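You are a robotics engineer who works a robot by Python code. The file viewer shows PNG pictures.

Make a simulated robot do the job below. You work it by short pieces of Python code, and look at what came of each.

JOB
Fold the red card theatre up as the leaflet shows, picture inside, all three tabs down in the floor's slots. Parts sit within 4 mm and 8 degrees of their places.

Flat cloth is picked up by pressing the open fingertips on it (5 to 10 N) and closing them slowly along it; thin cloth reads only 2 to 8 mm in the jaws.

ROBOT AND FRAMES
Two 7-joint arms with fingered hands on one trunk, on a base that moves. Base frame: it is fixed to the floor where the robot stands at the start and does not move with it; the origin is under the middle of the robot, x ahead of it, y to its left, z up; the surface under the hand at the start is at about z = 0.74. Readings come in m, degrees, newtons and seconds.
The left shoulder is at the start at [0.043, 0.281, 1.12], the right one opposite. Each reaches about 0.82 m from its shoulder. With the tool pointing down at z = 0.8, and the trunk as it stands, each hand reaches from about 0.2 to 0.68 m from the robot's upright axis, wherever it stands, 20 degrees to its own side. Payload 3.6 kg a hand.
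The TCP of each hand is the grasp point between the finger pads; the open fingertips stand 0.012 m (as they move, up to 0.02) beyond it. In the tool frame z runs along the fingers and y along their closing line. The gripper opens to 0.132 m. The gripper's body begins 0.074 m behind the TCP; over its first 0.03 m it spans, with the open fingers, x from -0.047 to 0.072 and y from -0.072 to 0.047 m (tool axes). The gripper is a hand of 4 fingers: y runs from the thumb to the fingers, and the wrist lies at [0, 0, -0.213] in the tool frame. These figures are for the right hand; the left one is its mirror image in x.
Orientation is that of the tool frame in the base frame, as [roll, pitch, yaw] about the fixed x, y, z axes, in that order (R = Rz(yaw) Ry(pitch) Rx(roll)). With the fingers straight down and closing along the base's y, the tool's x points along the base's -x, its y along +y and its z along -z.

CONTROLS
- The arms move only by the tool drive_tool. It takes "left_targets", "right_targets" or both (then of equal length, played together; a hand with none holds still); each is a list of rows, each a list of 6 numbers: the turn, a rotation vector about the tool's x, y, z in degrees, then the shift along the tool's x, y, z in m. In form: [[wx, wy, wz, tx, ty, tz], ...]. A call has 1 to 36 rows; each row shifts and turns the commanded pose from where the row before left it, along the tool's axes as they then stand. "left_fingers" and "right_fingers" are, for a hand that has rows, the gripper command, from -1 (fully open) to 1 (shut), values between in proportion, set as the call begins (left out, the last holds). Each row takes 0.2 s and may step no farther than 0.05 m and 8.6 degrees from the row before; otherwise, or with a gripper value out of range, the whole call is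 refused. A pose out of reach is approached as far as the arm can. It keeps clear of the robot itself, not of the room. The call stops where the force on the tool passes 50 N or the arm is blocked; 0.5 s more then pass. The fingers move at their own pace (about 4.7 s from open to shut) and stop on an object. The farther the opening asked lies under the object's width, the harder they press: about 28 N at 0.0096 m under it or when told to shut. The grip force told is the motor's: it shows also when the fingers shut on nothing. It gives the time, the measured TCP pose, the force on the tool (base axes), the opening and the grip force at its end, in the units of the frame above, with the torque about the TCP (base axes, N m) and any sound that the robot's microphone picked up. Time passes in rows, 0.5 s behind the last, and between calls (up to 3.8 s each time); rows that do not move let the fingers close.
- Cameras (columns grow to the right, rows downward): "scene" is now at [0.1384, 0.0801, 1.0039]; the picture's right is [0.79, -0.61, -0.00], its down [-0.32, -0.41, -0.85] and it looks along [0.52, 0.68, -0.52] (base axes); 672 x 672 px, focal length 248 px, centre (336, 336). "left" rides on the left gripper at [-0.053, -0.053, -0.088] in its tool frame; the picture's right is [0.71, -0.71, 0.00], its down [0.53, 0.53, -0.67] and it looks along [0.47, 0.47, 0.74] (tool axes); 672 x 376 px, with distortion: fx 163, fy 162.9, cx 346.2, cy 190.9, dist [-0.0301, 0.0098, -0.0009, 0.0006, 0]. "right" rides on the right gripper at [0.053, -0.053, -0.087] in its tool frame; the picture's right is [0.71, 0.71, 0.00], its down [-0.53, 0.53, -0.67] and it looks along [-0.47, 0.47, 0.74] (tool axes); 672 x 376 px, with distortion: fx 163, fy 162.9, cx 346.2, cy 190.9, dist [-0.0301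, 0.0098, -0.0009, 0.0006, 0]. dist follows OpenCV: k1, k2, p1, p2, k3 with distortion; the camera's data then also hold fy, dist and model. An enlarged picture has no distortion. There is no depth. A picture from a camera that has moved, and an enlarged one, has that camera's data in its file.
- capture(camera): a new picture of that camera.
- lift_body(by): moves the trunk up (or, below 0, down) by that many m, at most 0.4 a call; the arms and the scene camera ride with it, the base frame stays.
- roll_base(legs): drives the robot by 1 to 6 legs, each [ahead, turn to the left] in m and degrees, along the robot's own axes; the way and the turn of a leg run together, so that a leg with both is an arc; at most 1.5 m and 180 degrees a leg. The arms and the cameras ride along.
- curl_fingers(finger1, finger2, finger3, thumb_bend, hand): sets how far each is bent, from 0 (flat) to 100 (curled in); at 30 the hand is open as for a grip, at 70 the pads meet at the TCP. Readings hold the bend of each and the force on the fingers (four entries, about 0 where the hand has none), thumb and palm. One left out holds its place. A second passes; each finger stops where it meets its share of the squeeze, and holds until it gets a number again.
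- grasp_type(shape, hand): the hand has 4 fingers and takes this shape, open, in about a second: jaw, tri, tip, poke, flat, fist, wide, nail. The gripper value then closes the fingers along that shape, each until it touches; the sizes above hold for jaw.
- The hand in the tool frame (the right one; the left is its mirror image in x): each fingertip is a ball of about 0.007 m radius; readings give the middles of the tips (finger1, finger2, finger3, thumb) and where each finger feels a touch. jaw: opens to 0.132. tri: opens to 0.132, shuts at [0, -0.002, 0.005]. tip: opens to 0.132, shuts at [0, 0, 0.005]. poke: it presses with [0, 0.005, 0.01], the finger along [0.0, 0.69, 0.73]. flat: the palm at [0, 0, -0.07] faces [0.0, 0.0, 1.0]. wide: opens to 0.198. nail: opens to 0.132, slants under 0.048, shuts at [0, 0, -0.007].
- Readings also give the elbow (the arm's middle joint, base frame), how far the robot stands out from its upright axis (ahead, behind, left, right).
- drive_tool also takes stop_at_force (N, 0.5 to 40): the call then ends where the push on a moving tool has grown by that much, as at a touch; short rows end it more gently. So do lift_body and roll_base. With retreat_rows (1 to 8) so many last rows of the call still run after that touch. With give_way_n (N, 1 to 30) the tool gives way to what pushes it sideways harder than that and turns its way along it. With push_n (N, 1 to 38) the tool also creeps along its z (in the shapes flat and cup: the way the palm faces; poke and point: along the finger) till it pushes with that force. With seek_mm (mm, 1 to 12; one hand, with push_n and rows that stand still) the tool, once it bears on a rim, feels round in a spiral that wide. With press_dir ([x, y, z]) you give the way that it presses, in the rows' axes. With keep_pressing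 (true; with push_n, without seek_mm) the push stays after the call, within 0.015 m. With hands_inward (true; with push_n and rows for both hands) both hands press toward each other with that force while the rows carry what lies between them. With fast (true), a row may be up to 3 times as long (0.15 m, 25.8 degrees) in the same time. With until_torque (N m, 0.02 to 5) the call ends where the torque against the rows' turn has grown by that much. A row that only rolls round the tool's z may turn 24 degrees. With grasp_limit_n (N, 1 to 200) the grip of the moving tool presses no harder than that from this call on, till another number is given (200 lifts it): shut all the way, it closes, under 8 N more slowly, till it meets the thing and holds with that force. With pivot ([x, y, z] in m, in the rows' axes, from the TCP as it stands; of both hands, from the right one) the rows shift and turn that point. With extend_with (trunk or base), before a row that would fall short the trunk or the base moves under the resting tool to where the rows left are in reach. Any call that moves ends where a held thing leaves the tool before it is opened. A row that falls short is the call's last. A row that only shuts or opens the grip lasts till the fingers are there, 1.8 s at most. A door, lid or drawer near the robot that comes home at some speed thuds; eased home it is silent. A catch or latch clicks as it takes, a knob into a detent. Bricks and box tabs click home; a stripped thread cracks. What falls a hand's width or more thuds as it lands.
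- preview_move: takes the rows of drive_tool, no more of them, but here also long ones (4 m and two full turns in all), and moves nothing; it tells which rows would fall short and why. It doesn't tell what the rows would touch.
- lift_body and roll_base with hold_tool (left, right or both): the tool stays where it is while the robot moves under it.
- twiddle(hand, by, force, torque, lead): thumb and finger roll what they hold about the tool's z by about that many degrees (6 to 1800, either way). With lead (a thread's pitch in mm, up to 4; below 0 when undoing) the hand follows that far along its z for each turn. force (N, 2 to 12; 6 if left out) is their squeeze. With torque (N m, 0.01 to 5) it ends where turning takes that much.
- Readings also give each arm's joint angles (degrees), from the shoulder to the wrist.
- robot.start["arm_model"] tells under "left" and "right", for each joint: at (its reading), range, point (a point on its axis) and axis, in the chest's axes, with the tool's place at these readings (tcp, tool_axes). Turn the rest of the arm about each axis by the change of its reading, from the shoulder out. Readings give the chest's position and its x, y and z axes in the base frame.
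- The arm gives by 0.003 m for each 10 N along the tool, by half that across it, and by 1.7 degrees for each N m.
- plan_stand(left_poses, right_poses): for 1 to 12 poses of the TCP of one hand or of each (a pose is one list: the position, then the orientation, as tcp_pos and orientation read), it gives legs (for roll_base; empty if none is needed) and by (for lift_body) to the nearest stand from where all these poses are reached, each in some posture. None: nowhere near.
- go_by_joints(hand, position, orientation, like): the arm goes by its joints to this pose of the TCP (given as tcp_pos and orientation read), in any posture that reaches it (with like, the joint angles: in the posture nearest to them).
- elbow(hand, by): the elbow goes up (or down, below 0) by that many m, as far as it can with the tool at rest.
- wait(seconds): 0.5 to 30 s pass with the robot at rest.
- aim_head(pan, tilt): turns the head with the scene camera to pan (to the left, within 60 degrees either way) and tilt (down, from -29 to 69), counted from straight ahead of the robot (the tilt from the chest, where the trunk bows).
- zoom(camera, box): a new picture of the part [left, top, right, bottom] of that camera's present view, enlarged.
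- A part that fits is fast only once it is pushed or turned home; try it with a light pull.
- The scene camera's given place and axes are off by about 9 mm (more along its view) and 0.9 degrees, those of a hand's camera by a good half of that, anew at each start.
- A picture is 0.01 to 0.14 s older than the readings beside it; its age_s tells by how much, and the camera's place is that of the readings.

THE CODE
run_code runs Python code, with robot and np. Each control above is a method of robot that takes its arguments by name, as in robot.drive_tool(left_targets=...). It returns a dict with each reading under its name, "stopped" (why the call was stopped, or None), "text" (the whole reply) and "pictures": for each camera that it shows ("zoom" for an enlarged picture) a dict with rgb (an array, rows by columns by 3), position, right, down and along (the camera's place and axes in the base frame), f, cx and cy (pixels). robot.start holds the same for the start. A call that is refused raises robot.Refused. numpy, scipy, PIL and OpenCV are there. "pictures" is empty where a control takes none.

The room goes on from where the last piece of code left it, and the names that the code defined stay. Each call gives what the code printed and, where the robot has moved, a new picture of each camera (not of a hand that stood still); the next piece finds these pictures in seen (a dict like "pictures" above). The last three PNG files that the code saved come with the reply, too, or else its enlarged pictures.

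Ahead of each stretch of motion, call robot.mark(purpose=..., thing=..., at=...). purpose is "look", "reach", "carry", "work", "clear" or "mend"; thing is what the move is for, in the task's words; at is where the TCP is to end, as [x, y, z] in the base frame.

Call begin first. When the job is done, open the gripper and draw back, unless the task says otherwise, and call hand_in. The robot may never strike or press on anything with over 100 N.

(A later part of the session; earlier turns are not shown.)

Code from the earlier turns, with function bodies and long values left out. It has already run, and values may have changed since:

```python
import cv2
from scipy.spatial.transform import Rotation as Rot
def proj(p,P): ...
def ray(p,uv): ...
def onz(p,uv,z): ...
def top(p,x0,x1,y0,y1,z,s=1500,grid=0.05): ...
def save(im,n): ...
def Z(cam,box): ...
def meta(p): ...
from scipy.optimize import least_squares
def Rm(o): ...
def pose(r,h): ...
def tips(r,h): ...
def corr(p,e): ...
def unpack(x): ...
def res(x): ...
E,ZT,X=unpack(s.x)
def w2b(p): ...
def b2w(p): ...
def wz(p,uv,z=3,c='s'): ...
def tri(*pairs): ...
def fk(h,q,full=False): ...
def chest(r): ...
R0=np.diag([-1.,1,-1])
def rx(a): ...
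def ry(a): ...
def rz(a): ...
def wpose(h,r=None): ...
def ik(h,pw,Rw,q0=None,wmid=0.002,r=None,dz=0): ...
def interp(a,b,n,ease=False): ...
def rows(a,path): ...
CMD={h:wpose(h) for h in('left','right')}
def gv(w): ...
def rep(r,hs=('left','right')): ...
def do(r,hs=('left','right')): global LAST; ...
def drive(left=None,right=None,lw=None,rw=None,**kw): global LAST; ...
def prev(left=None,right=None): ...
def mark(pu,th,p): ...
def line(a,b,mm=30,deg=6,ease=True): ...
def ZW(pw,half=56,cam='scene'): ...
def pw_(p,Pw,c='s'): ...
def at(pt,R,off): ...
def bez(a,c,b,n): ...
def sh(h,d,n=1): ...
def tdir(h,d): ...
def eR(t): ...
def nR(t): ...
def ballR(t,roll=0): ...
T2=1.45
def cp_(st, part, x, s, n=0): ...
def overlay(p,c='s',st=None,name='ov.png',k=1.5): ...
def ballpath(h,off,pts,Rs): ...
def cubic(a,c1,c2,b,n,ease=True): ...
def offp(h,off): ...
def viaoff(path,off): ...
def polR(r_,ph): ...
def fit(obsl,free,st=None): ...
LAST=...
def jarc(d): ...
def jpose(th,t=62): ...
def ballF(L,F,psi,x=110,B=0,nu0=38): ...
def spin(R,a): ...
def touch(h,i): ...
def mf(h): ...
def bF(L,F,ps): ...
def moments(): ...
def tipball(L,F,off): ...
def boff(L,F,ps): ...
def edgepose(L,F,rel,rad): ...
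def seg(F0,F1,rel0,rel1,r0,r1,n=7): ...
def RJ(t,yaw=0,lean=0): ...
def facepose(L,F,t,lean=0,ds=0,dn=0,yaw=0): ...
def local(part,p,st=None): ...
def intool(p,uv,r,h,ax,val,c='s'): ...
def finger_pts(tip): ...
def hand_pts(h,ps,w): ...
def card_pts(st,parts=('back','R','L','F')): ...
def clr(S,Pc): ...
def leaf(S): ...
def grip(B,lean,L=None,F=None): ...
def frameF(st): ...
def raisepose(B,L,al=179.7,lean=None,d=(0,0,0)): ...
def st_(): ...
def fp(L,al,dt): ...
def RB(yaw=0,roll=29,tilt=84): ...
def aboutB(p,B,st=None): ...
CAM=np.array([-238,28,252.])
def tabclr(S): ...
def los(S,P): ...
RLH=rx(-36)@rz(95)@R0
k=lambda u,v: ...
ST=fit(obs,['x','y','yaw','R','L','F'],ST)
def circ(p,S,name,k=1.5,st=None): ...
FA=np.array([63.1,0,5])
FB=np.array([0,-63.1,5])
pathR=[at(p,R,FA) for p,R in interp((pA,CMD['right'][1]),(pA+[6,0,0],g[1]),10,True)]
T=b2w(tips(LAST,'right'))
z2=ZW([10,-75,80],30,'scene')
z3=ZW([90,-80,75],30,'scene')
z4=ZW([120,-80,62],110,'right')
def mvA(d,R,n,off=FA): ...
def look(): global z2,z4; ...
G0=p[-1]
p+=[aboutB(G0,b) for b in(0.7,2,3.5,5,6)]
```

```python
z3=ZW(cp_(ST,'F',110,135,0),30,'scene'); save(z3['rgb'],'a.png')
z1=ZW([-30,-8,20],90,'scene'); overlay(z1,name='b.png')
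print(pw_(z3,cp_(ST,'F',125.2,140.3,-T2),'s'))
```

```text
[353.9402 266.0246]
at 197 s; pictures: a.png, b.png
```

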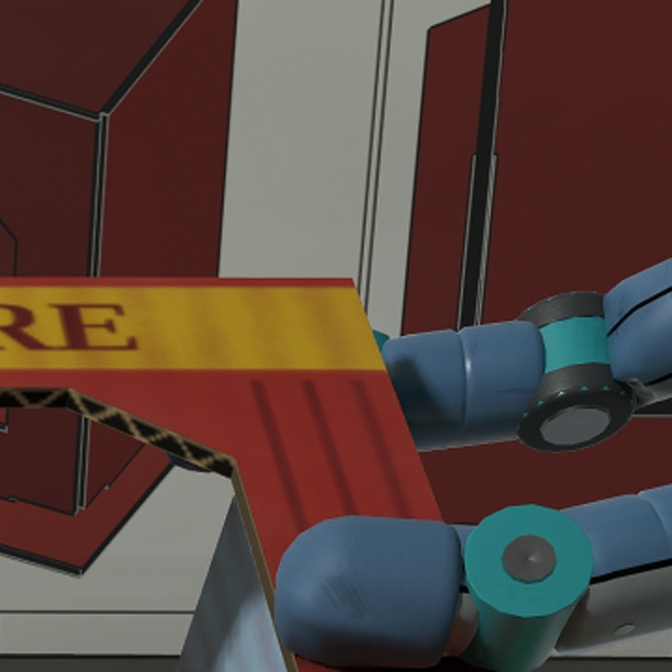

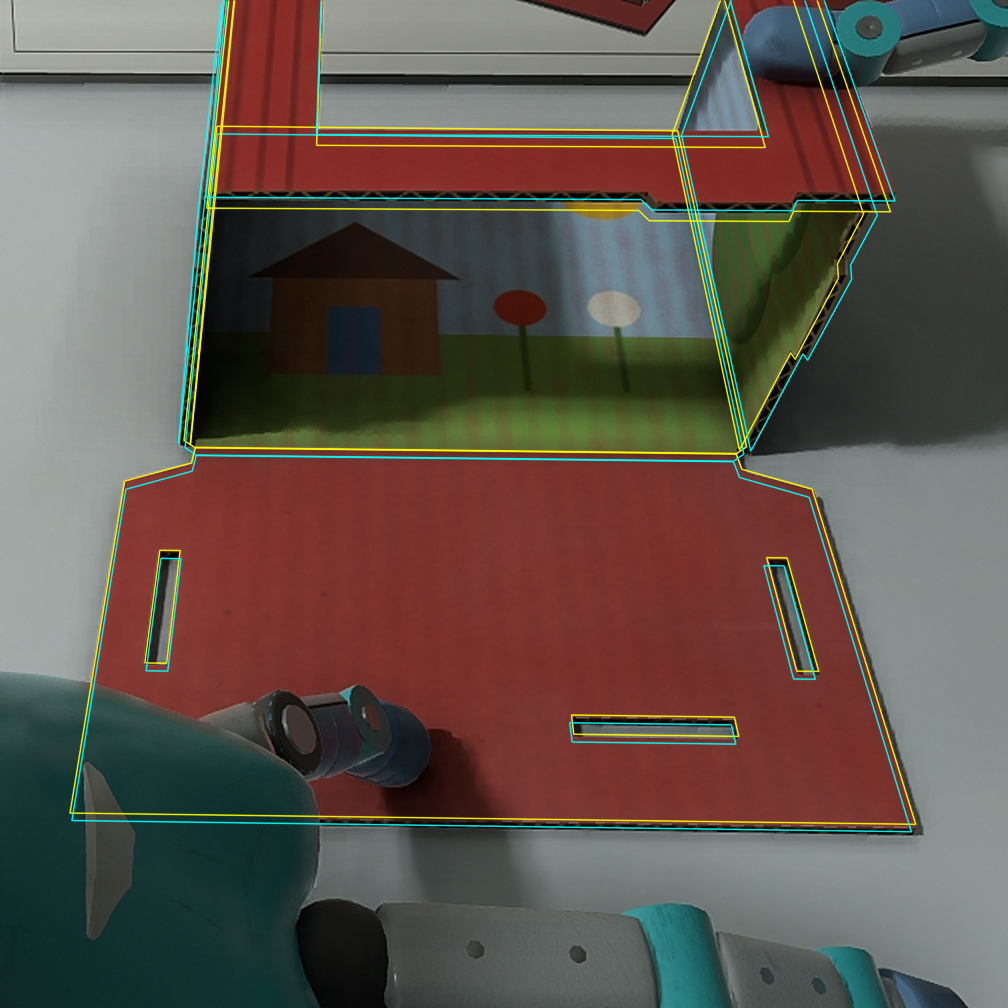

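```python
ST['x']=3.6
obs=[('s',z2,[(('F',2.3,140.3,-T2),(436,351)),(('R',2.3,78.3,-T2),(387,383)),(('R',2.3,78.3,T2),(361,381)),(('F',22.5,118.3,-T2),(179,229)),(('F',2.3,120.5,-T2),(238,351)),(('R',-0.8,63,-T2),(341,517))]),
('s',z3,[(('F',125.2,140.3,-T2),(353,278))]),
('s',z1,[(('F',22.5,22.2,-T2),k(318,130)),(('F',2.3,0,-T2),k(207,191))])]
ST=fit(obs,['R','L','F','B'],ST)
print(local('F',cp_(ST,'R',50,78.3,0)))
```

```text
{'x': 3.6, 'y': -2.98, 'yaw': -0.44, 'R': 84.88, 'L': 98.31, 'F': 81.05, 'B': 4.56, 'z': 0, 'roll': 0, 'pitch': 0} res [-1.2  0.4  1.2  1.6 -0.1  1.4  2.1 -0.6  1.5  0.1 -1.5 -2.7 -3.3 -0.4  0.1  0.6  0.7  0.5]
[ 50.  135.4   2.8]
at 197 s; pictures: none, as the robot has not moved
```

```python
def raise_path(B0,B1,n,dA=(0,0,0),dyaw=0,dtilt=0,pre=None,npre=0,droll=0):
    G=aboutB(CMD['right'],-B0); pA=G[0]+G[1]@FA; Q=rz(ST['yaw']); out=[]
    pre=np.zeros(3) if pre is None else np.array(pre,float); dA=np.array(dA,float)
    for i in range(1,n+1):
        t=i/n; tb=0.5*t+0.5*(3*t*t-2*t**3)
        u=min(1,i/npre) if npre else 1; v=max(0,(i-npre)/(n-npre))
        g=at(pA+Q@(pre*u+dA*v),Q@rz(dyaw*v)@rx(dtilt*v)@ry(droll*v)@Q.T@G[1],FA)
        out.append(aboutB(g,B0+(B1-B0)*tb))
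    return out
p=raise_path(ST['B'],22,16,dA=(0,11.6,-1.0),dyaw=-2.6,dtilt=-5,pre=(0,0,-2.1),npre=3)
S=dict(ST,B=22,L=90,F=90,R=90)
print(local('F',offp('right',FA)[0]),local('R',offp('right',FB)[0]),local('F',p[-1][0]+p[-1][1]@FA,S),local('R',p[-1][0]+p[-1][1]@FB,S))
prev(right=p+[aboutB(p[-1],b) for b in(20,40,55,69)])
print(ik('right',*aboutB(p[-1],69)), clr(hand_pts('right',aboutB(p[-1],69),113),hand_pts('left',wpose('left'),144)))
```

```text
[ 44.2 122.6  -6.1] [128.7  58.2   6.4] [ 44.2 122.5  -3.6] [128.3  55.9   6.5]
every row is in reach
right 
(array([ -7.,  36., -30., 119., -59.,  41., -31.]), np.float64(0.0), np.float64(0.0), array([-389., -431.,  110.])) -6.592889403189583
at 197 s; pictures: scene
```

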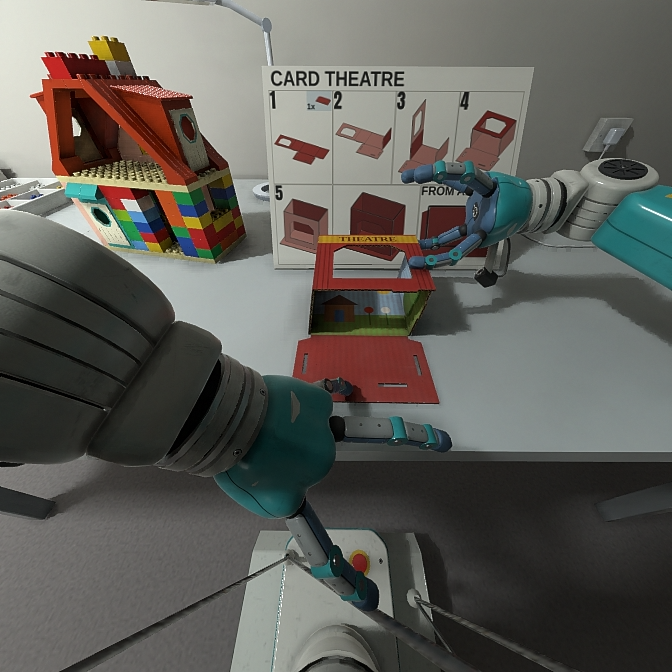

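```python
DL=np.array([1.5,0,2.2])
def aboutB(p,B,st=None):
    st=st or ST; o=cp_(st,'floor',0,0,0)-DL; Q=rz(st['yaw'])@ry(-B)@rz(-st['yaw']); return (o+Q@(p[0]-o),Q@p[1])
p=raise_path(ST['B'],22,16,dA=(0,11.6,-0.9),dyaw=-2.6,dtilt=-5,pre=(0,0,-2.1),npre=3)
mark('work','theatre box (raise it about the floor crease)',p[-1][0])
r=drive(right=p); st_(); ST.update(B=22,L=90,F=90,R=90)
def look():
    global z1,z2,z3
    T=b2w(tips(LAST,'right')); print('A',local('F',T[0]),'B',local('R',T[3]),touch('right',0),touch('right',3))
    z2=ZW(cp_(ST,'F',10,132,0),34,'scene'); save(z2['rgb'],'b.png')
    z3=ZW(cp_(ST,'F',110,135,0),34,'scene'); save(z3['rgb'],'c.png')
    z1=ZW([-20,-8,40],110,'scene'); overlay(z1,name='a.png')
look()
```

```text
t 200.6 stopped: None
right p [ 54.8 -57.6 145.2] cmd [ 53.5 -59.2 143.7] dR [-0.2  0.3 -0.1] F [ 1.3 -0.1  2.3] T [-0.03  0.05  0.08] w 0.1125 ff [2.8, 0.0, 0.0, 0.0, 2.7, 0.0]
   tips [[12.9, -54.2, 98.5], [9.4, -39.3, 185.4], [98.2, -51.4, 191.2], [102.0, -65.5, 103.1]] q [22.0, 31.1, -21.6, 101.8, -75.9, 55.2, 67.9] elb [-226. -402.  124.]
{'left_still pressing with': 18, 'left_touch': [None, None, None, [-0.0043, -0.0844, 0.0064]], 'right_touch': [[0.0692, -0.0042, 0.0057], None, None, [0.0038, -0.0615, -0.0017]], "right joints allow a turn about the tool's z of": [210.0, -240.0]}
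L [ 3.7   1.63 18.7 ] [ 0.13 -1.64  0.14] R [ 1.33 -0.08  2.3 ] [2.8, 0.0, 0.0, 0.0, 2.7, 0.0]
A [ 45.3 121.2  -6.3] B [129.8  57.2   8.2] [-0.8 -0.3 -8.1] [-5.3 -6.7 -0.7]
at 201 s; pictures: scene, right, b.png, c.png, a.png
```

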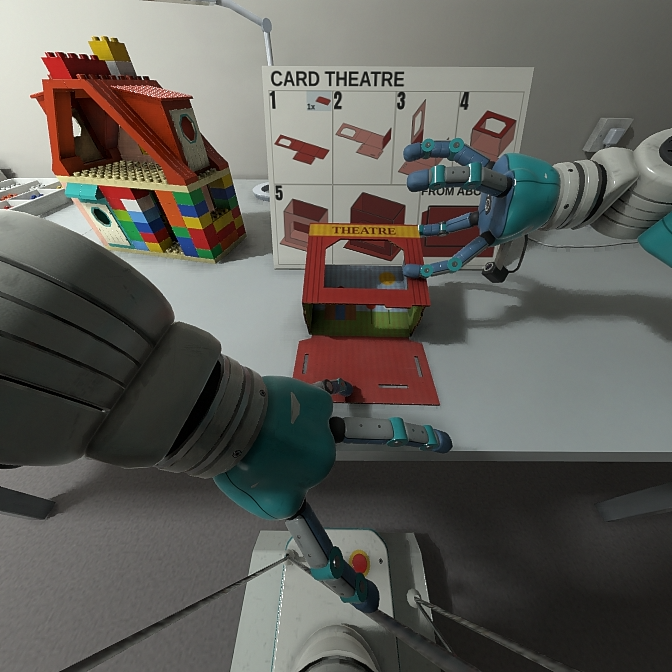

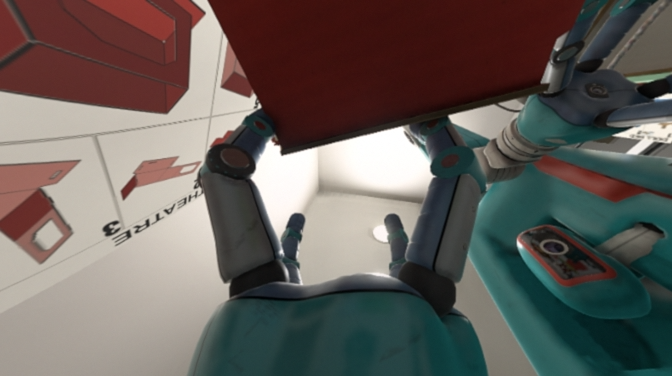

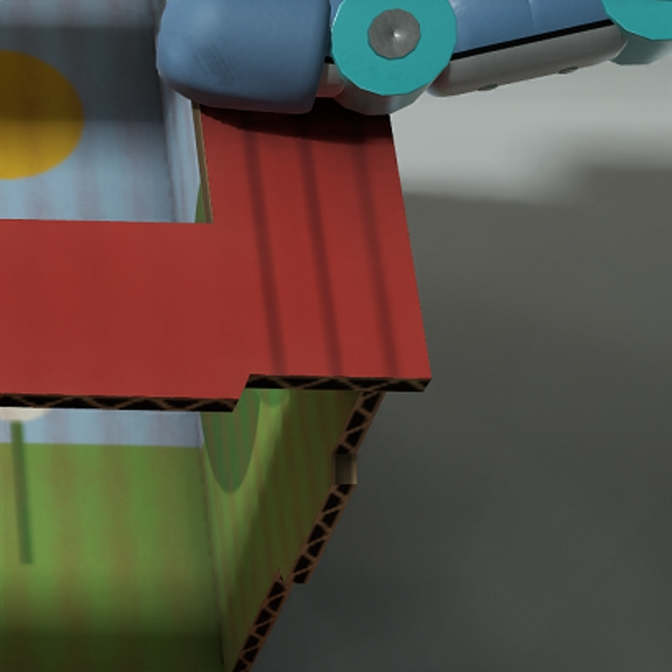

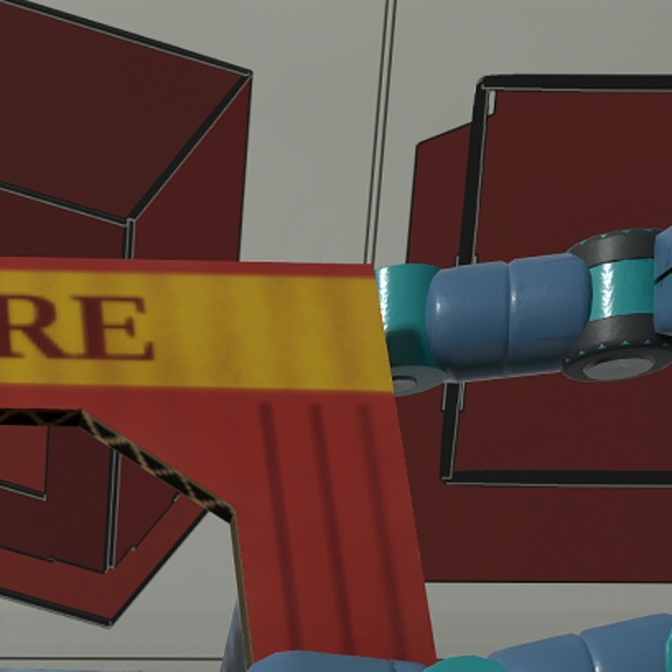

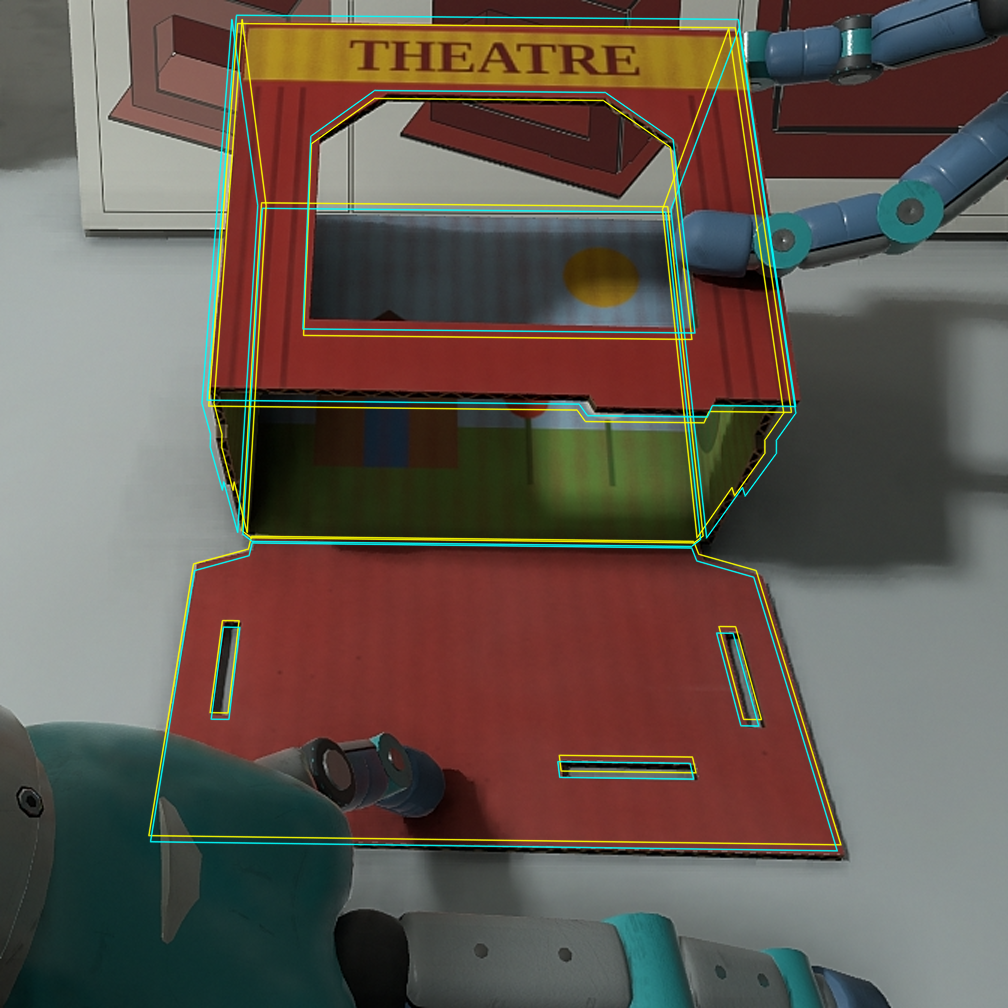

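```python
save(cv2.resize(z1['rgb'],None,fx=1.5,fy=1.5,interpolation=cv2.INTER_CUBIC),'a.png')
z5=ZW(cp_(ST,'L',0,30,0),45,'scene'); save(z5['rgb'],'b.png')
z6=ZW(cp_(ST,'floor',-25,-70,0),45,'scene'); save(z6['rgb'],'c.png')
```

```text
at 201 s; pictures: a.png, b.png, c.png
```

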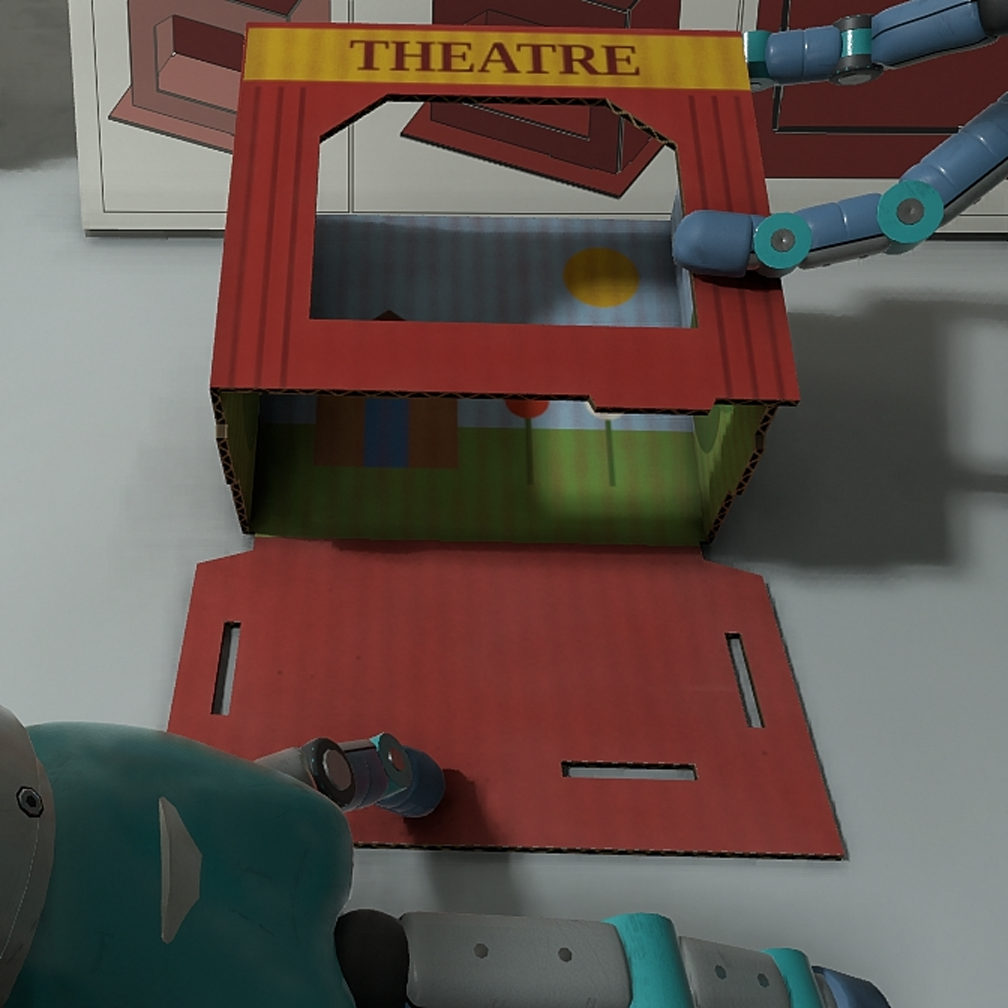

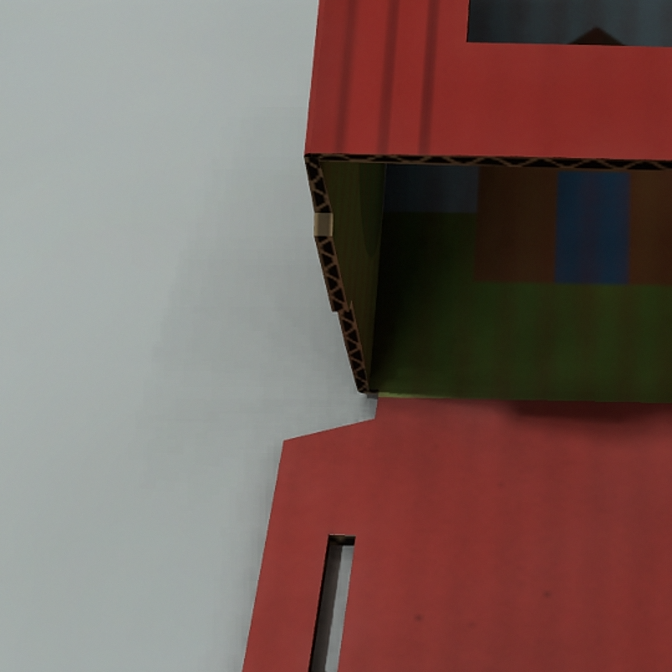

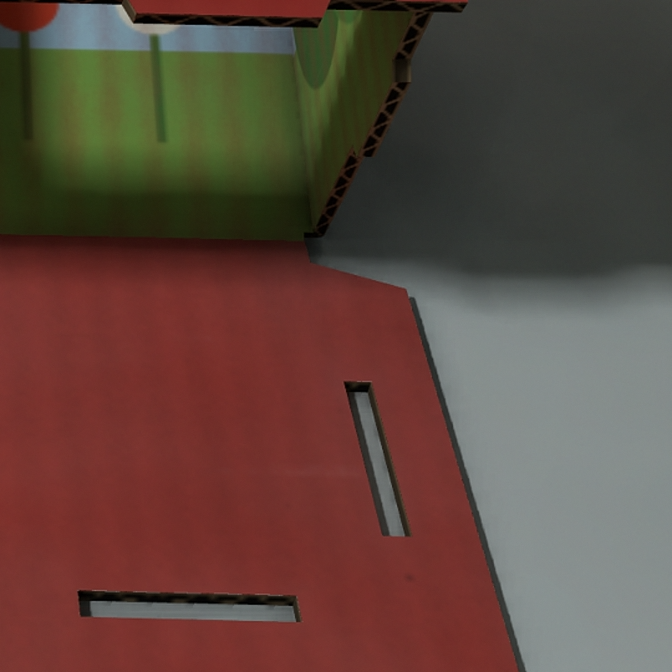

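```python
obs=[('s',z2,[(('F',2.3,140.3,-T2),(432,379)),(('F',22.5,118.3,-T2),(212,223)),(('F',2.3,120.5,-T2),(249,374)),(('R',-0.8,63,-T2),(358,485)),(('R',-0.8,37.3,-T2),(305,583))]),
('s',z3,[(('F',125.2,140.3,-T2),(373,264))]),
('s',z5,[(('F',22.5,22.2,-T2),(467,42)),(('L',-0.8,63,-T2),(314,236)),(('L',-0.8,63,T2),(333,236)),(('L',-0.8,37.3,-T2),(332,311)),(('floor',-11.8,83.2,T2),(284,440)),(('floor',-33.6,72.4,T2),(329,534)),(('floor',-33.6,67.7,T2),(355,535))]),
('s',z6,[(('floor',-11.8,-83.2,T2),(407,289)),(('floor',-33.6,-72.5,T2),(371,381)),(('floor',-33.6,-67.8,T2),(344,381)),(('floor',-65.4,-72.5,T2),(411,536)),(('floor',-82,-52.2,T2),(301,622)),(('floor',-82,-18.2,T2),(80,616))]),
('s',z1,[(('F',125.2,0,-T2),k(247,23)),(('floor',-101.7,-83.2,T2),k(844,853)),(('floor',-65.4,72.4,T2),k(212,714))])]
ST=fit(obs,['x','y','yaw','R','L','F','B'],ST)
_=fit(obs,['x','y','yaw','R','L','F','B','z','pitch','roll'],ST)
print(local('F',cp_(ST,'R',50,78.3,0)))
T=b2w(tips(LAST,'right')); print('A',local('F',T[0]),'B',local('R',T[3]),local('F',offp('right',FA)[0]),local('R',offp('right',FB)[0]))
```

```text
{'x': 2.14, 'y': -4.47, 'yaw': -1.25, 'R': 93.48, 'L': 90.07, 'F': 90.13, 'B': 19.33, 'z': 0, 'roll': 0, 'pitch': 0} res [-1.8 -0.8  0.8  0.1  1.5  0.4 -0.7 -1.6  1.2  1.6  0.9  0.3 -0.8  1.5 -0.7 -1.  -1.2 -0.6  0.4  1.2  0.1  1.3  0.7  0.2  1.7 -0.1 -1.6  0.9 -0.7  0.7 -1.1
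  0.1 -0.4 -1.2  0.6 -1.1  0.4 -0.6  1.3 -0.2 -0.2  0.8 -0.2 -0.3]
{'x': 2.09, 'y': -4.45, 'yaw': -1.23, 'R': 93.52, 'L': 90.08, 'F': 90.2, 'B': 19.21, 'z': 0.16, 'roll': 0.0, 'pitch': -0.17} res [-1.7 -0.4  0.9  0.3  1.6  0.7 -0.7 -2.1  1.3  1.1  0.9 -0.1 -0.9  1.2 -0.9 -1.2 -1.3 -0.8  0.2  1.  -0.1  1.1  0.6  0.3  1.6 -0.1 -1.4  0.5 -0.6  0.6 -1.
 -0.  -0.4 -0.9  0.6 -0.6  0.5 -0.1  1.2 -0.7 -0.3  1.1 -0.2 -0.1]
[ 50.  135.2   1.5]
A [ 43.3 119.4  -8. ] B [129.1  63.    7.4] [ 41.7 120.8  -5.9] [127.2  62.2   5.7]
at 201 s; pictures: none, as the robot has not moved
```

```python
p=raise_path(ST['B'],52,16,dA=(0,0,0),dyaw=-2.3,dtilt=0,pre=(0,0,1.1),npre=2)
S=dict(ST,B=52,L=90,F=90,R=90)
print(local('F',p[-1][0]+p[-1][1]@FA,S),local('R',p[-1][0]+p[-1][1]@FB,S),clr(hand_pts('right',p[-1],113),hand_pts('left',wpose('left'),144)))
mark('work','theatre box (raise it about the floor crease)',p[-1][0])
r=drive(right=p); st_(); ST.update(B=52,R=90); look()
```

```text
[ 41.2 120.9  -8. ] [126.2  64.3   6. ] 99.47391470928122
t 204.2 stopped: None
right p [-35.1 -58.  151.5] cmd [-34.  -59.4 150.6] dR [-0.2  0.  -0.1] F [1.2 0.5 3.5] T [-0.08 -0.08  0.06] w 0.1133 ff [1.8, 0.0, 0.0, 0.1, 3.4, 0.0]
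   tips [[-43.0, -51.6, 88.1], [-94.5, -38.4, 160.9], [-23.6, -53.3, 213.8], [27.2, -67.4, 141.7]] q [2.9, 28.9, -18.7, 120.8, -81.3, 48.9, 36.2] elb [-330. -402.   93.]
{'left_still pressing with': 18, 'left_touch': [None, None, None, [-0.004, -0.0849, 0.0064]], 'right_touch': [[0.0695, -0.0043, 0.0059], None, None, [0.0041, -0.0606, -0.0012]], "right joints allow a turn about the tool's z of": [260.0, -210.0]}
L [ 2.46  0.95 18.9 ] [ 0.11 -1.65  0.17] R [1.18 0.49 3.5 ] [1.8, 0.0, 0.0, 0.1, 3.4, 0.0]
A [ 41.1 118.   -8.4] B [126.8  65.5   7.7] [ 2.2 -1.7 -6. ] [-5.  -5.8 -3.7]
at 204 s; pictures: scene, right, b.png, c.png, a.png
```

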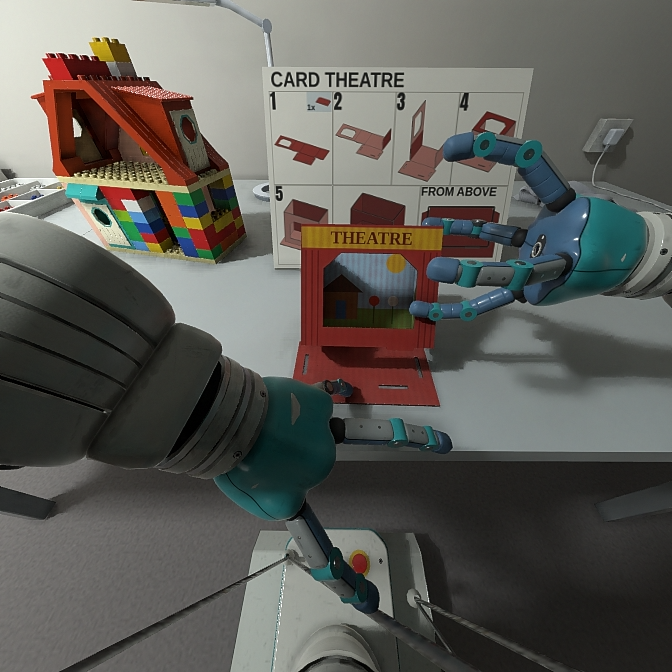

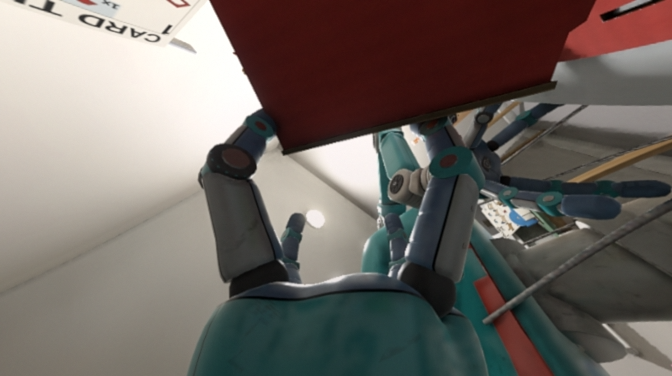

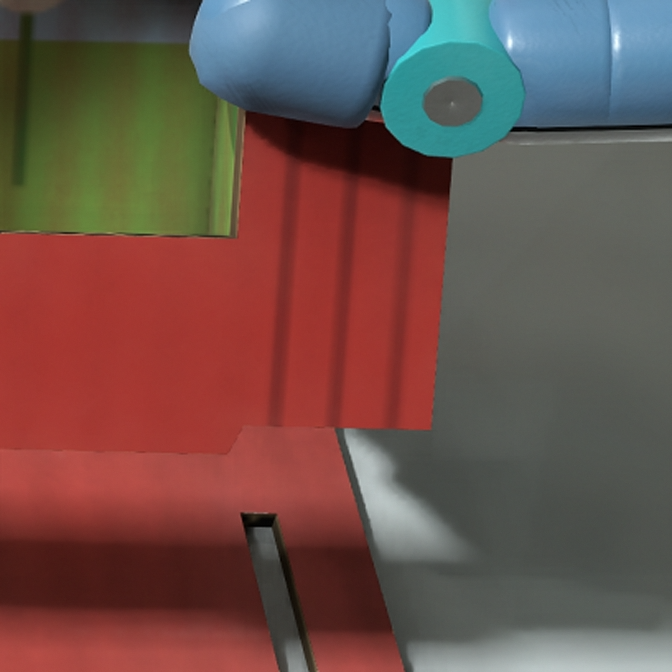

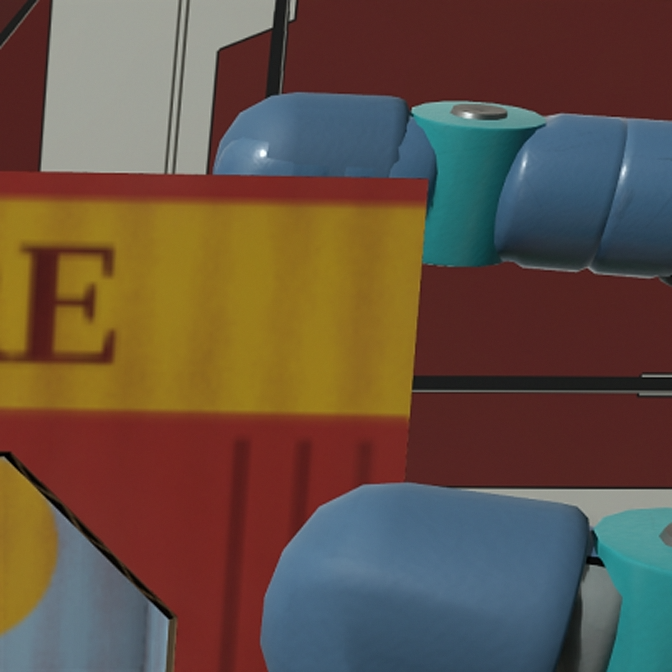

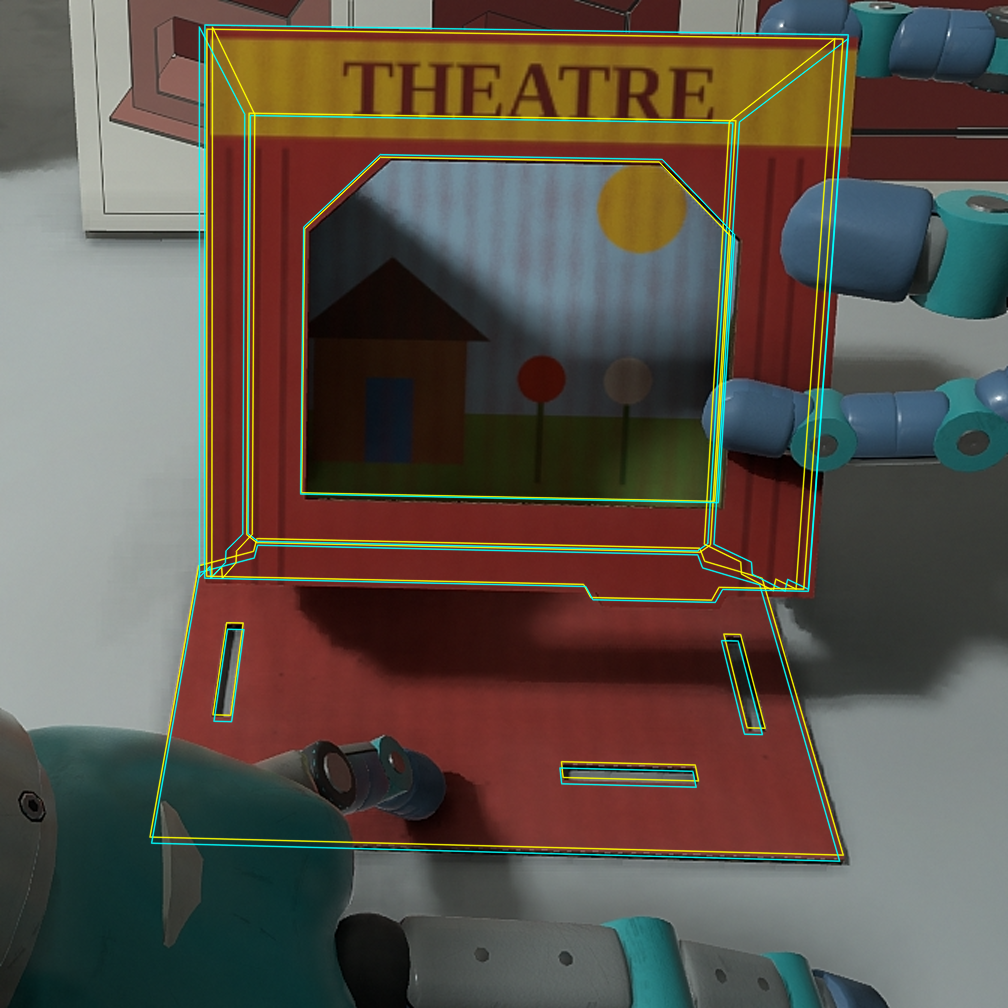

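```python
z6=ZW(cp_(ST,'floor',-55,-55,0),45,'scene'); save(z6['rgb'],'a.png')
z7=Z('right',[490,0,672,102]); save(z7['rgb'],'b.png')
z8=Z('right',[230,100,350,167]); 
pl=robot.capture(camera='left')['pictures']['left']; save(np.vstack([z8['rgb'],pl['rgb']]),'c.png')
```

```text
at 204 s; pictures: a.png, b.png, c.png
```

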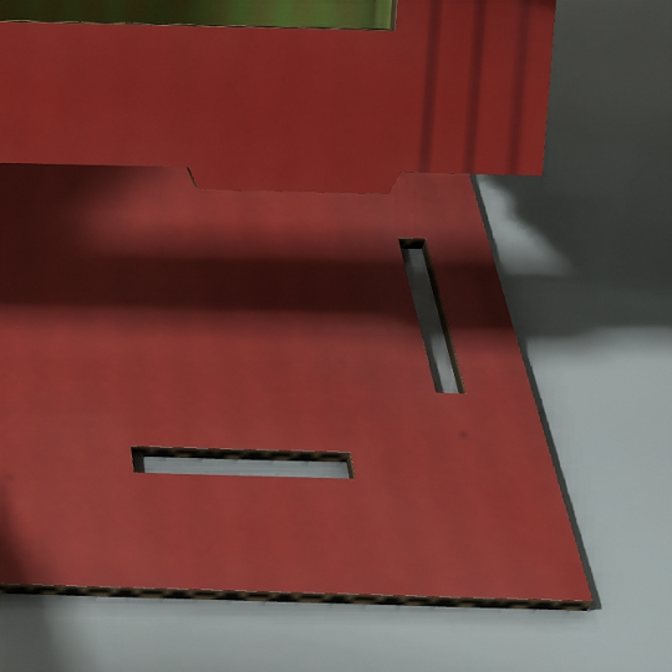

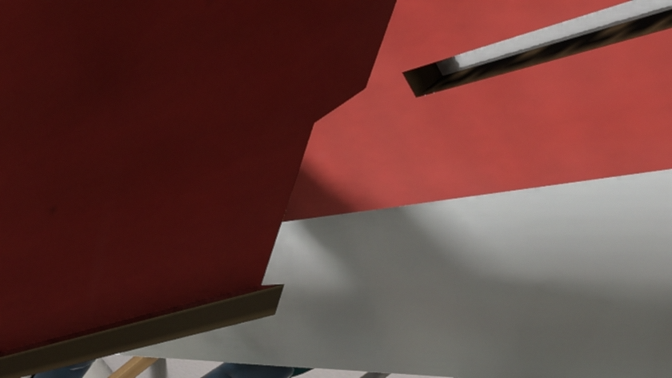

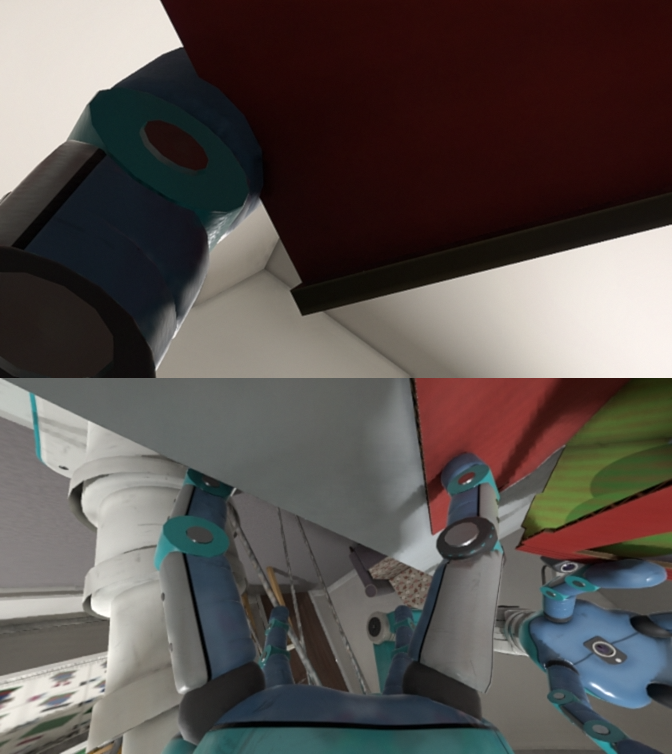

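```python
print(E)
def fit2(obsl,free,st=None,cams=('r',),wp=(0.3,0.3)):
    st=dict(st or ST); nf=len(free)
    def f(v):
        s_=dict(st,**dict(zip(free,v[:nf]))); o=[]
        for c,p,L_ in obsl:
            if c in cams:
                e=v[nf+6*cams.index(c):][:6]; C=b2w(np.array(p['position'])); Q=Rot.from_rotvec(e[:3],degrees=True).as_matrix()
                g=lambda P:C+Q@(P-C)+e[3:]
            else: g=lambda P:P
            for it in L_:
                if len(it)==2: o+=list(pw_(p,g(cp_(s_,*it[0])),c)-it[1])
                else:
                    A=pw_(p,g(cp_(s_,*it[0])),c);B=pw_(p,g(cp_(s_,*it[1])),c); d=(B-A)/np.linalg.norm(B-A); q=np.array(it[2])-A; o.append(d[0]*q[1]-d[1]*q[0])
        return np.r_[o,v[nf:]*0.3]
    s=least_squares(f,[st[k] for k in free]+[0]*(6*len(cams))); st.update(dict(zip(free,[float(v) for v in s.x[:nf]])))
    sd=np.sqrt(np.diag(np.linalg.pinv(s.jac.T@s.jac)))[:nf]*1.5
    print({k:round(v,2) for k,v in st.items()},'cam',s.x[nf:].round(1),'sd',sd.round(2),'res',s.fun.round(1)); return st
obs=[('s',z2,[(('F',2.3,140.3,-T2),(431,430)),(('F',22.5,118.3,-T2),(238,238)),(('F',2.3,120.5,-T2),(244,426))]),
('s',z3,[(('F',125.2,140.3,-T2),(428,179))]),
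('s',z6,[(('floor',-33.6,-72.5,T2),(425,239)),(('floor',-33.6,-67.8,T2),(398,239)),(('floor',-65.4,-72.5,T2),(465,393)),(('floor',-82,-52.2,T2),(354,479)),(('floor',-82,-18.2,T2),(133,472)),(('floor',-101.7,-83.2,T2),(593,602)),(('F',2.3,88.8,-T2),(187,167)),(('F',2.3,140.3,-T2),(543,176))]),
('s',z1,[(('floor',-65.4,72.4,T2),k(214,714)),(('floor',-33.6,72.4,T2),k(228,622)),(('F',22.5,22.2,-T2),k(304,498))]),
('r',z7,[(('F',2.3,140.3,T2),(284,284)),(('F',2.3,140.3,-T2),(276,314)),(('R',2.3,78.3,-T2),(262,285)),(('R',2.3,64.2,-T2),(315,122)),(('R',-0.8,63,-T2),(366,88)),(('floor',-33.6,-72.5,T2),(417,97)),(('floor',-33.6,-67.8,T2),(402,72))]),
('r',z8,[(('F',125.2,140.3,T2),(290,289)),(('F',125.2,140.3,-T2),(303,315)),(('R',125.2,78.3,-T2),(301,283)),(('R',125.2,78.3,-T2),('R',125.2,40,-T2),(161,0))])]
for kk in [('floor',-33.6,-72.5,T2),('floor',-65.4,-72.5,T2),('floor',-82,-52.2,T2),('floor',-77.3,-52.2,T2),('F',2.3,140.3,T2)]: print(kk,pw_(z7,cp_(ST,*kk),'r').round(0))
```

```text
{'s': array([-0.005 ,  0.0026, -0.0193, -0.0108, -0.0035, -0.008 ]), 'r': array([-0.0003,  0.0014, -0.0067,  0.0024, -0.0035, -0.0029]), 'l': array([ 0.0035, -0.002 ,  0.0019,  0.003 ,  0.0027,  0.0087])}
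('floor', -33.6, -72.5, 1.45) [1131. -989.]
('floor', -65.4, -72.5, 1.45) [1214. -402.]
('floor', -82, -52.2, 1.45) [779. -36.]
('floor', -77.3, -52.2, 1.45) [764. -75.]
('F', 2.3, 140.3, 1.45) [241. 273.]
at 204 s; pictures: none, as the robot has not moved
```

```python
obs[4]=('r',z7,[(('F',2.3,140.3,T2),(284,284)),(('F',2.3,140.3,-T2),(276,314)),(('R',2.3,78.3,-T2),(262,285)),(('R',2.3,64.2,-T2),(315,122)),(('R',-0.8,63,-T2),(366,88)),(('floor',-82,-52.2,T2),(417,97)),(('floor',-77.3,-52.2,T2),(402,72)),(('floor',-101.7,-60,T2),('floor',-101.7,0,T2),(283,222)),(('floor',-101.7,-60,T2),('floor',-101.7,0,T2),(670,168))])
ST=fit2(obs,['x','y','yaw','R','L','F','B'],ST)
print(local('F',cp_(ST,'R',50,78.3,0)))
T=b2w(tips(LAST,'right')); print('A',local('F',T[0]),'B',local('R',T[3]),local('F',offp('right',FA)[0]),local('R',offp('right',FB)[0]))
z9=Z('right',[380,90,480,146]); save(z9['rgb'],'a.png')
z10=ZW(cp_(ST,'F',42,122,-4),20,'scene'); save(z10['rgb'],'b.png')
z11=Z('left',[490,170,610,237]); save(z11['rgb'],'c.png')
```

```text
{'x': 0.73, 'y': -4.37, 'yaw': -1.48, 'R': 90.39, 'L': 91.34, 'F': 88.74, 'B': 52.05, 'z': 0, 'roll': 0, 'pitch': 0} cam [ 16.4   3.7 -16.6 -32.7  -4.8 -37.6] sd [0.12 0.14 0.09 0.14 0.09 0.09 0.07] res [  5.   -2.7   3.3  -3.5   5.9  -3.3   0.4   0.1  -2.6   2.4  -3.    1.7  -3.    2.4  -1.7   2.5  -2.2   3.2  -4.2   2.2  -6.1  -2.7   2.9  -2.5  -2.2   2.5
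  -2.    2.1   1.5  -0.3  -8.1 -16.5 -11.6 -19.4   1.4 -17.9  11.6  -4.1 -11.6  10.4  -0.9   7.1  15.2   1.9   7.9  17.   -0.   -0.4   5.1  15.  -10.4  -2.
  -6.5   4.9   1.1  -5.   -9.8  -1.4 -11.3]
[ 50.  137.6   1.6]
A [ 42.2 116.5  -6.9] B [127.9  64.2   7.3] [ 42.2 119.2  -6.9] [127.3  62.9   5.6]
at 204 s; pictures: a.png, b.png, c.png
```

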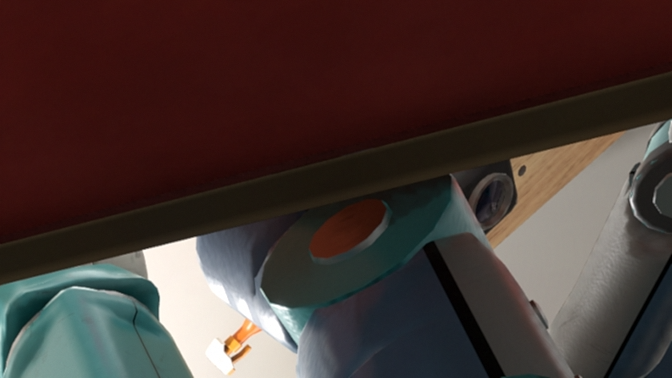

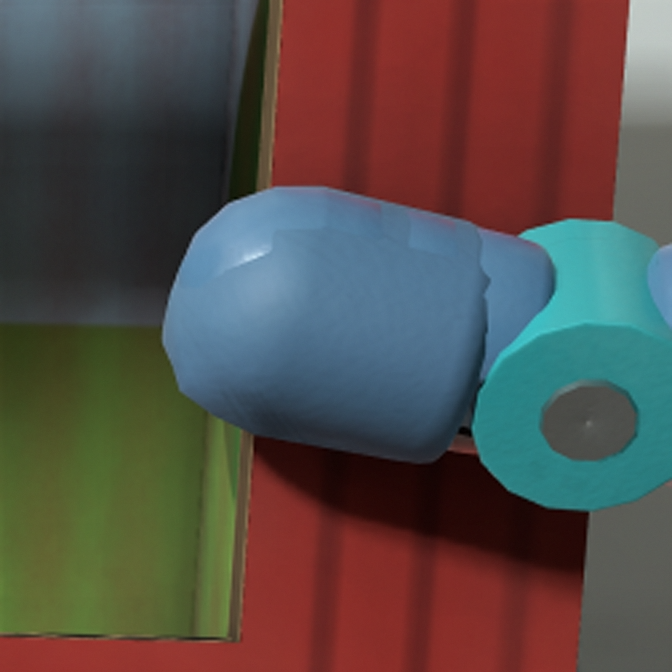

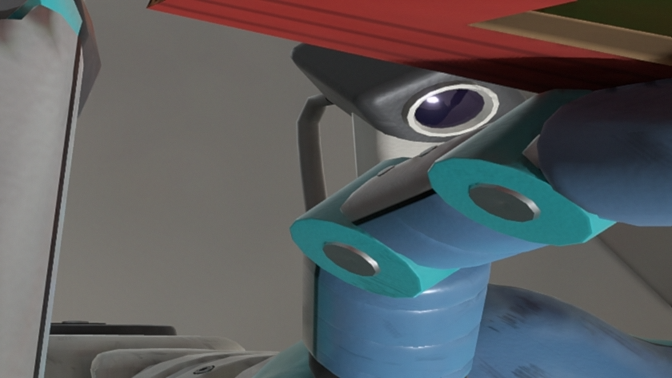

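```python
obs[4][2][5]=(('floor',-82,-18.2,T2),(417,97)); obs[4][2][6]=(('floor',-77.3,-18.2,T2),(402,72))
ST=fit2(obs,['x','y','yaw','R','L','F','B'],ST)
_=fit(obs[:4],['x','y','yaw','L','F','B'],ST)
print(local('F',cp_(ST,'R',50,78.3,0)))
T=b2w(tips(LAST,'right')); print('A',local('F',T[0]),'B',local('R',T[3]),local('F',offp('right',FA)[0]),local('R',offp('right',FB)[0]))
```

```text
{'x': 1.28, 'y': -4.97, 'yaw': -1.49, 'R': 91.77, 'L': 90.84, 'F': 89.38, 'B': 52.58, 'z': 0, 'roll': 0, 'pitch': 0} cam [ 0.8  0.4  0.9  0.7 -1.9 -1.2] sd [0.13 0.14 0.09 0.16 0.09 0.09 0.07] res [ 1.1 -0.1  0.6 -0.   2.6 -0.7  0.7  3.4  0.2  0.1 -0.2 -0.7 -0.1 -0.4  1.5 -0.5  1.2  0.2 -1.2 -1.1 -7.8 -0.6 -0.1 -0.6 -0.5  1.4 -0.5  1.1  1.3  0.8  0.6
  0.1 -0.9  1.1  0.8  2.4  1.4 -2.6 -1.4  1.5 -0.6 -0.4  0.1 -0.4  1.5 -2.2 -0.6 -0.3 -1.   0.1  0.6  0.2 -1.2  0.2  0.1  0.3  0.2 -0.6 -0.4]
{'x': 1.24, 'y': -4.94, 'yaw': -1.49, 'R': 91.77, 'L': 90.82, 'F': 89.3, 'B': 52.53, 'z': 0, 'roll': 0, 'pitch': 0} res [ 1.5 -0.1  0.6 -0.3  2.7 -0.7  0.7  2.4  0.1  0.2 -0.4 -0.5 -0.2 -0.2  1.3 -0.3  1.   0.4 -1.3 -0.8 -8.  -0.7  0.2 -0.6 -0.6  1.5 -0.5  1.2  1.1  0.7]
[ 50.  136.4   1.3]
A [ 42.6 116.6  -7.2] B [128.2  63.6   6.3] [ 42.7 119.3  -7.2] [127.5  62.3   4.7]
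at 204 s; pictures: none, as the robot has not moved
```

```python
print(wpose('left')[0])
a=(np.array([-173.5,11.6,1.5]),RLH); CMD['left']=a
gl=(np.array([-85,175,95.]),rx(-36)@rz(95)@R0)
n=20; P=[a[0]+[3,0,14],a[0]+[3,0,85],a[0]+[10,70,100],gl[0]]
pathL=[(a[0]+[1,0,3],RLH),(a[0]+[2.5,0,7.5],RLH),(a[0]+[3,0,14],RLH)]
for i in range(1,n-2):
    t=i/(n-3); t=0.7*t+0.3*(3*t*t-2*t**3)
    pathL.append(((1-t)**3*P[0]+3*(1-t)**2*t*P[1]+3*(1-t)*t*t*P[2]+t**3*P[3],RLH))
pathR=[CMD['right']]*4+raise_path(ST['B'],78,16,dA=(0,0.8,0),dyaw=-1.5,pre=(0,0,0.4),npre=2)
for i,(pl_,pr_) in enumerate(zip(pathL,pathR)):
    S=hand_pts('left',pl_,144); wr=pl_[0]-213*pl_[1][:,2]; B_=ST['B']+max(0,i-3)/16*25.5
    print(i,pl_[0].round(0),'box',round(clr(S,card_pts(dict(ST,B=B_)))),'rh',round(clr(S,hand_pts('right',pr_,113))),'tab',tabclr(S[:63]).min().round(0),'head',round(np.linalg.norm(wr-CAM)-62))
prev(left=pathL,right=pathR); print(ik('left',*gl))
pl=robot.capture(camera='left')['pictures']['left']
print([pw_(pl,cp_(ST,'floor',x,70,0)-(gl[0]-wpose('left')[0]),'l').round(0) for x in(-33,-65)])
```

```text
[-168.3281   11.9008    8.237 ]
0 [-172.   12.    4.] box 43 rh 103 tab 18.0 head 86
1 [-171.   12.    9.] box 39 rh 98 tab 17.0 head 84
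2 [-170.   12.   16.] box 35 rh 93 tab 17.0 head 81
3 [-170.   12.   25.] box 31 rh 87 tab 17.0 head 78
4 [-170.   13.   34.] box 25 rh 79 tab 18.0 head 75
5 [-170.   16.   43.] box 21 rh 69 tab 19.0 head 75
6 [-169.   20.   53.] box 17 rh 60 tab 19.0 head 77
7 [-168.   26.   61.] box 17 rh 51 tab 20.0 head 81
8 [-166.   33.   69.] box 19 rh 42 tab 22.0 head 87
9 [-163.   42.   76.] box 19 rh 35 tab 25.0 head 96
10 [-159.   53.   82.] box 18 rh 29 tab 28.0 head 107
11 [-155.   64.   87.] box 15 rh 29 tab 31.0 head 120
12 [-149.   77.   90.] box 16 rh 37 tab 33.0 head 134
13 [-142.   91.   93.] box 23 rh 50 tab 36.0 head 150
14 [-134.  106.   95.] box 35 rh 66 tab 38.0 head 167
15 [-125.  120.   96.] box 49 rh 84 tab 39.0 head 184
16 [-115.  135.   96.] box 58 rh 102 tab 39.0 head 201
17 [-105.  149.   96.] box 48 rh 121 tab 39.0 head 219
18 [-95. 163.  96.] box 42 rh 138 tab 38.0 head 235
19 [-85. 175.  95.] box 43 rh 154 tab 38.0 head 251
every row is in reach
left 
(array([  38.,   66.,  -52.,  135., -100.,   57.,   72.]), np.float64(0.0), np.float64(0.0), array([-203.,  564.,  276.]))
[array([385., 113.]), array([366., 130.])]
at 204 s; pictures: scene
```

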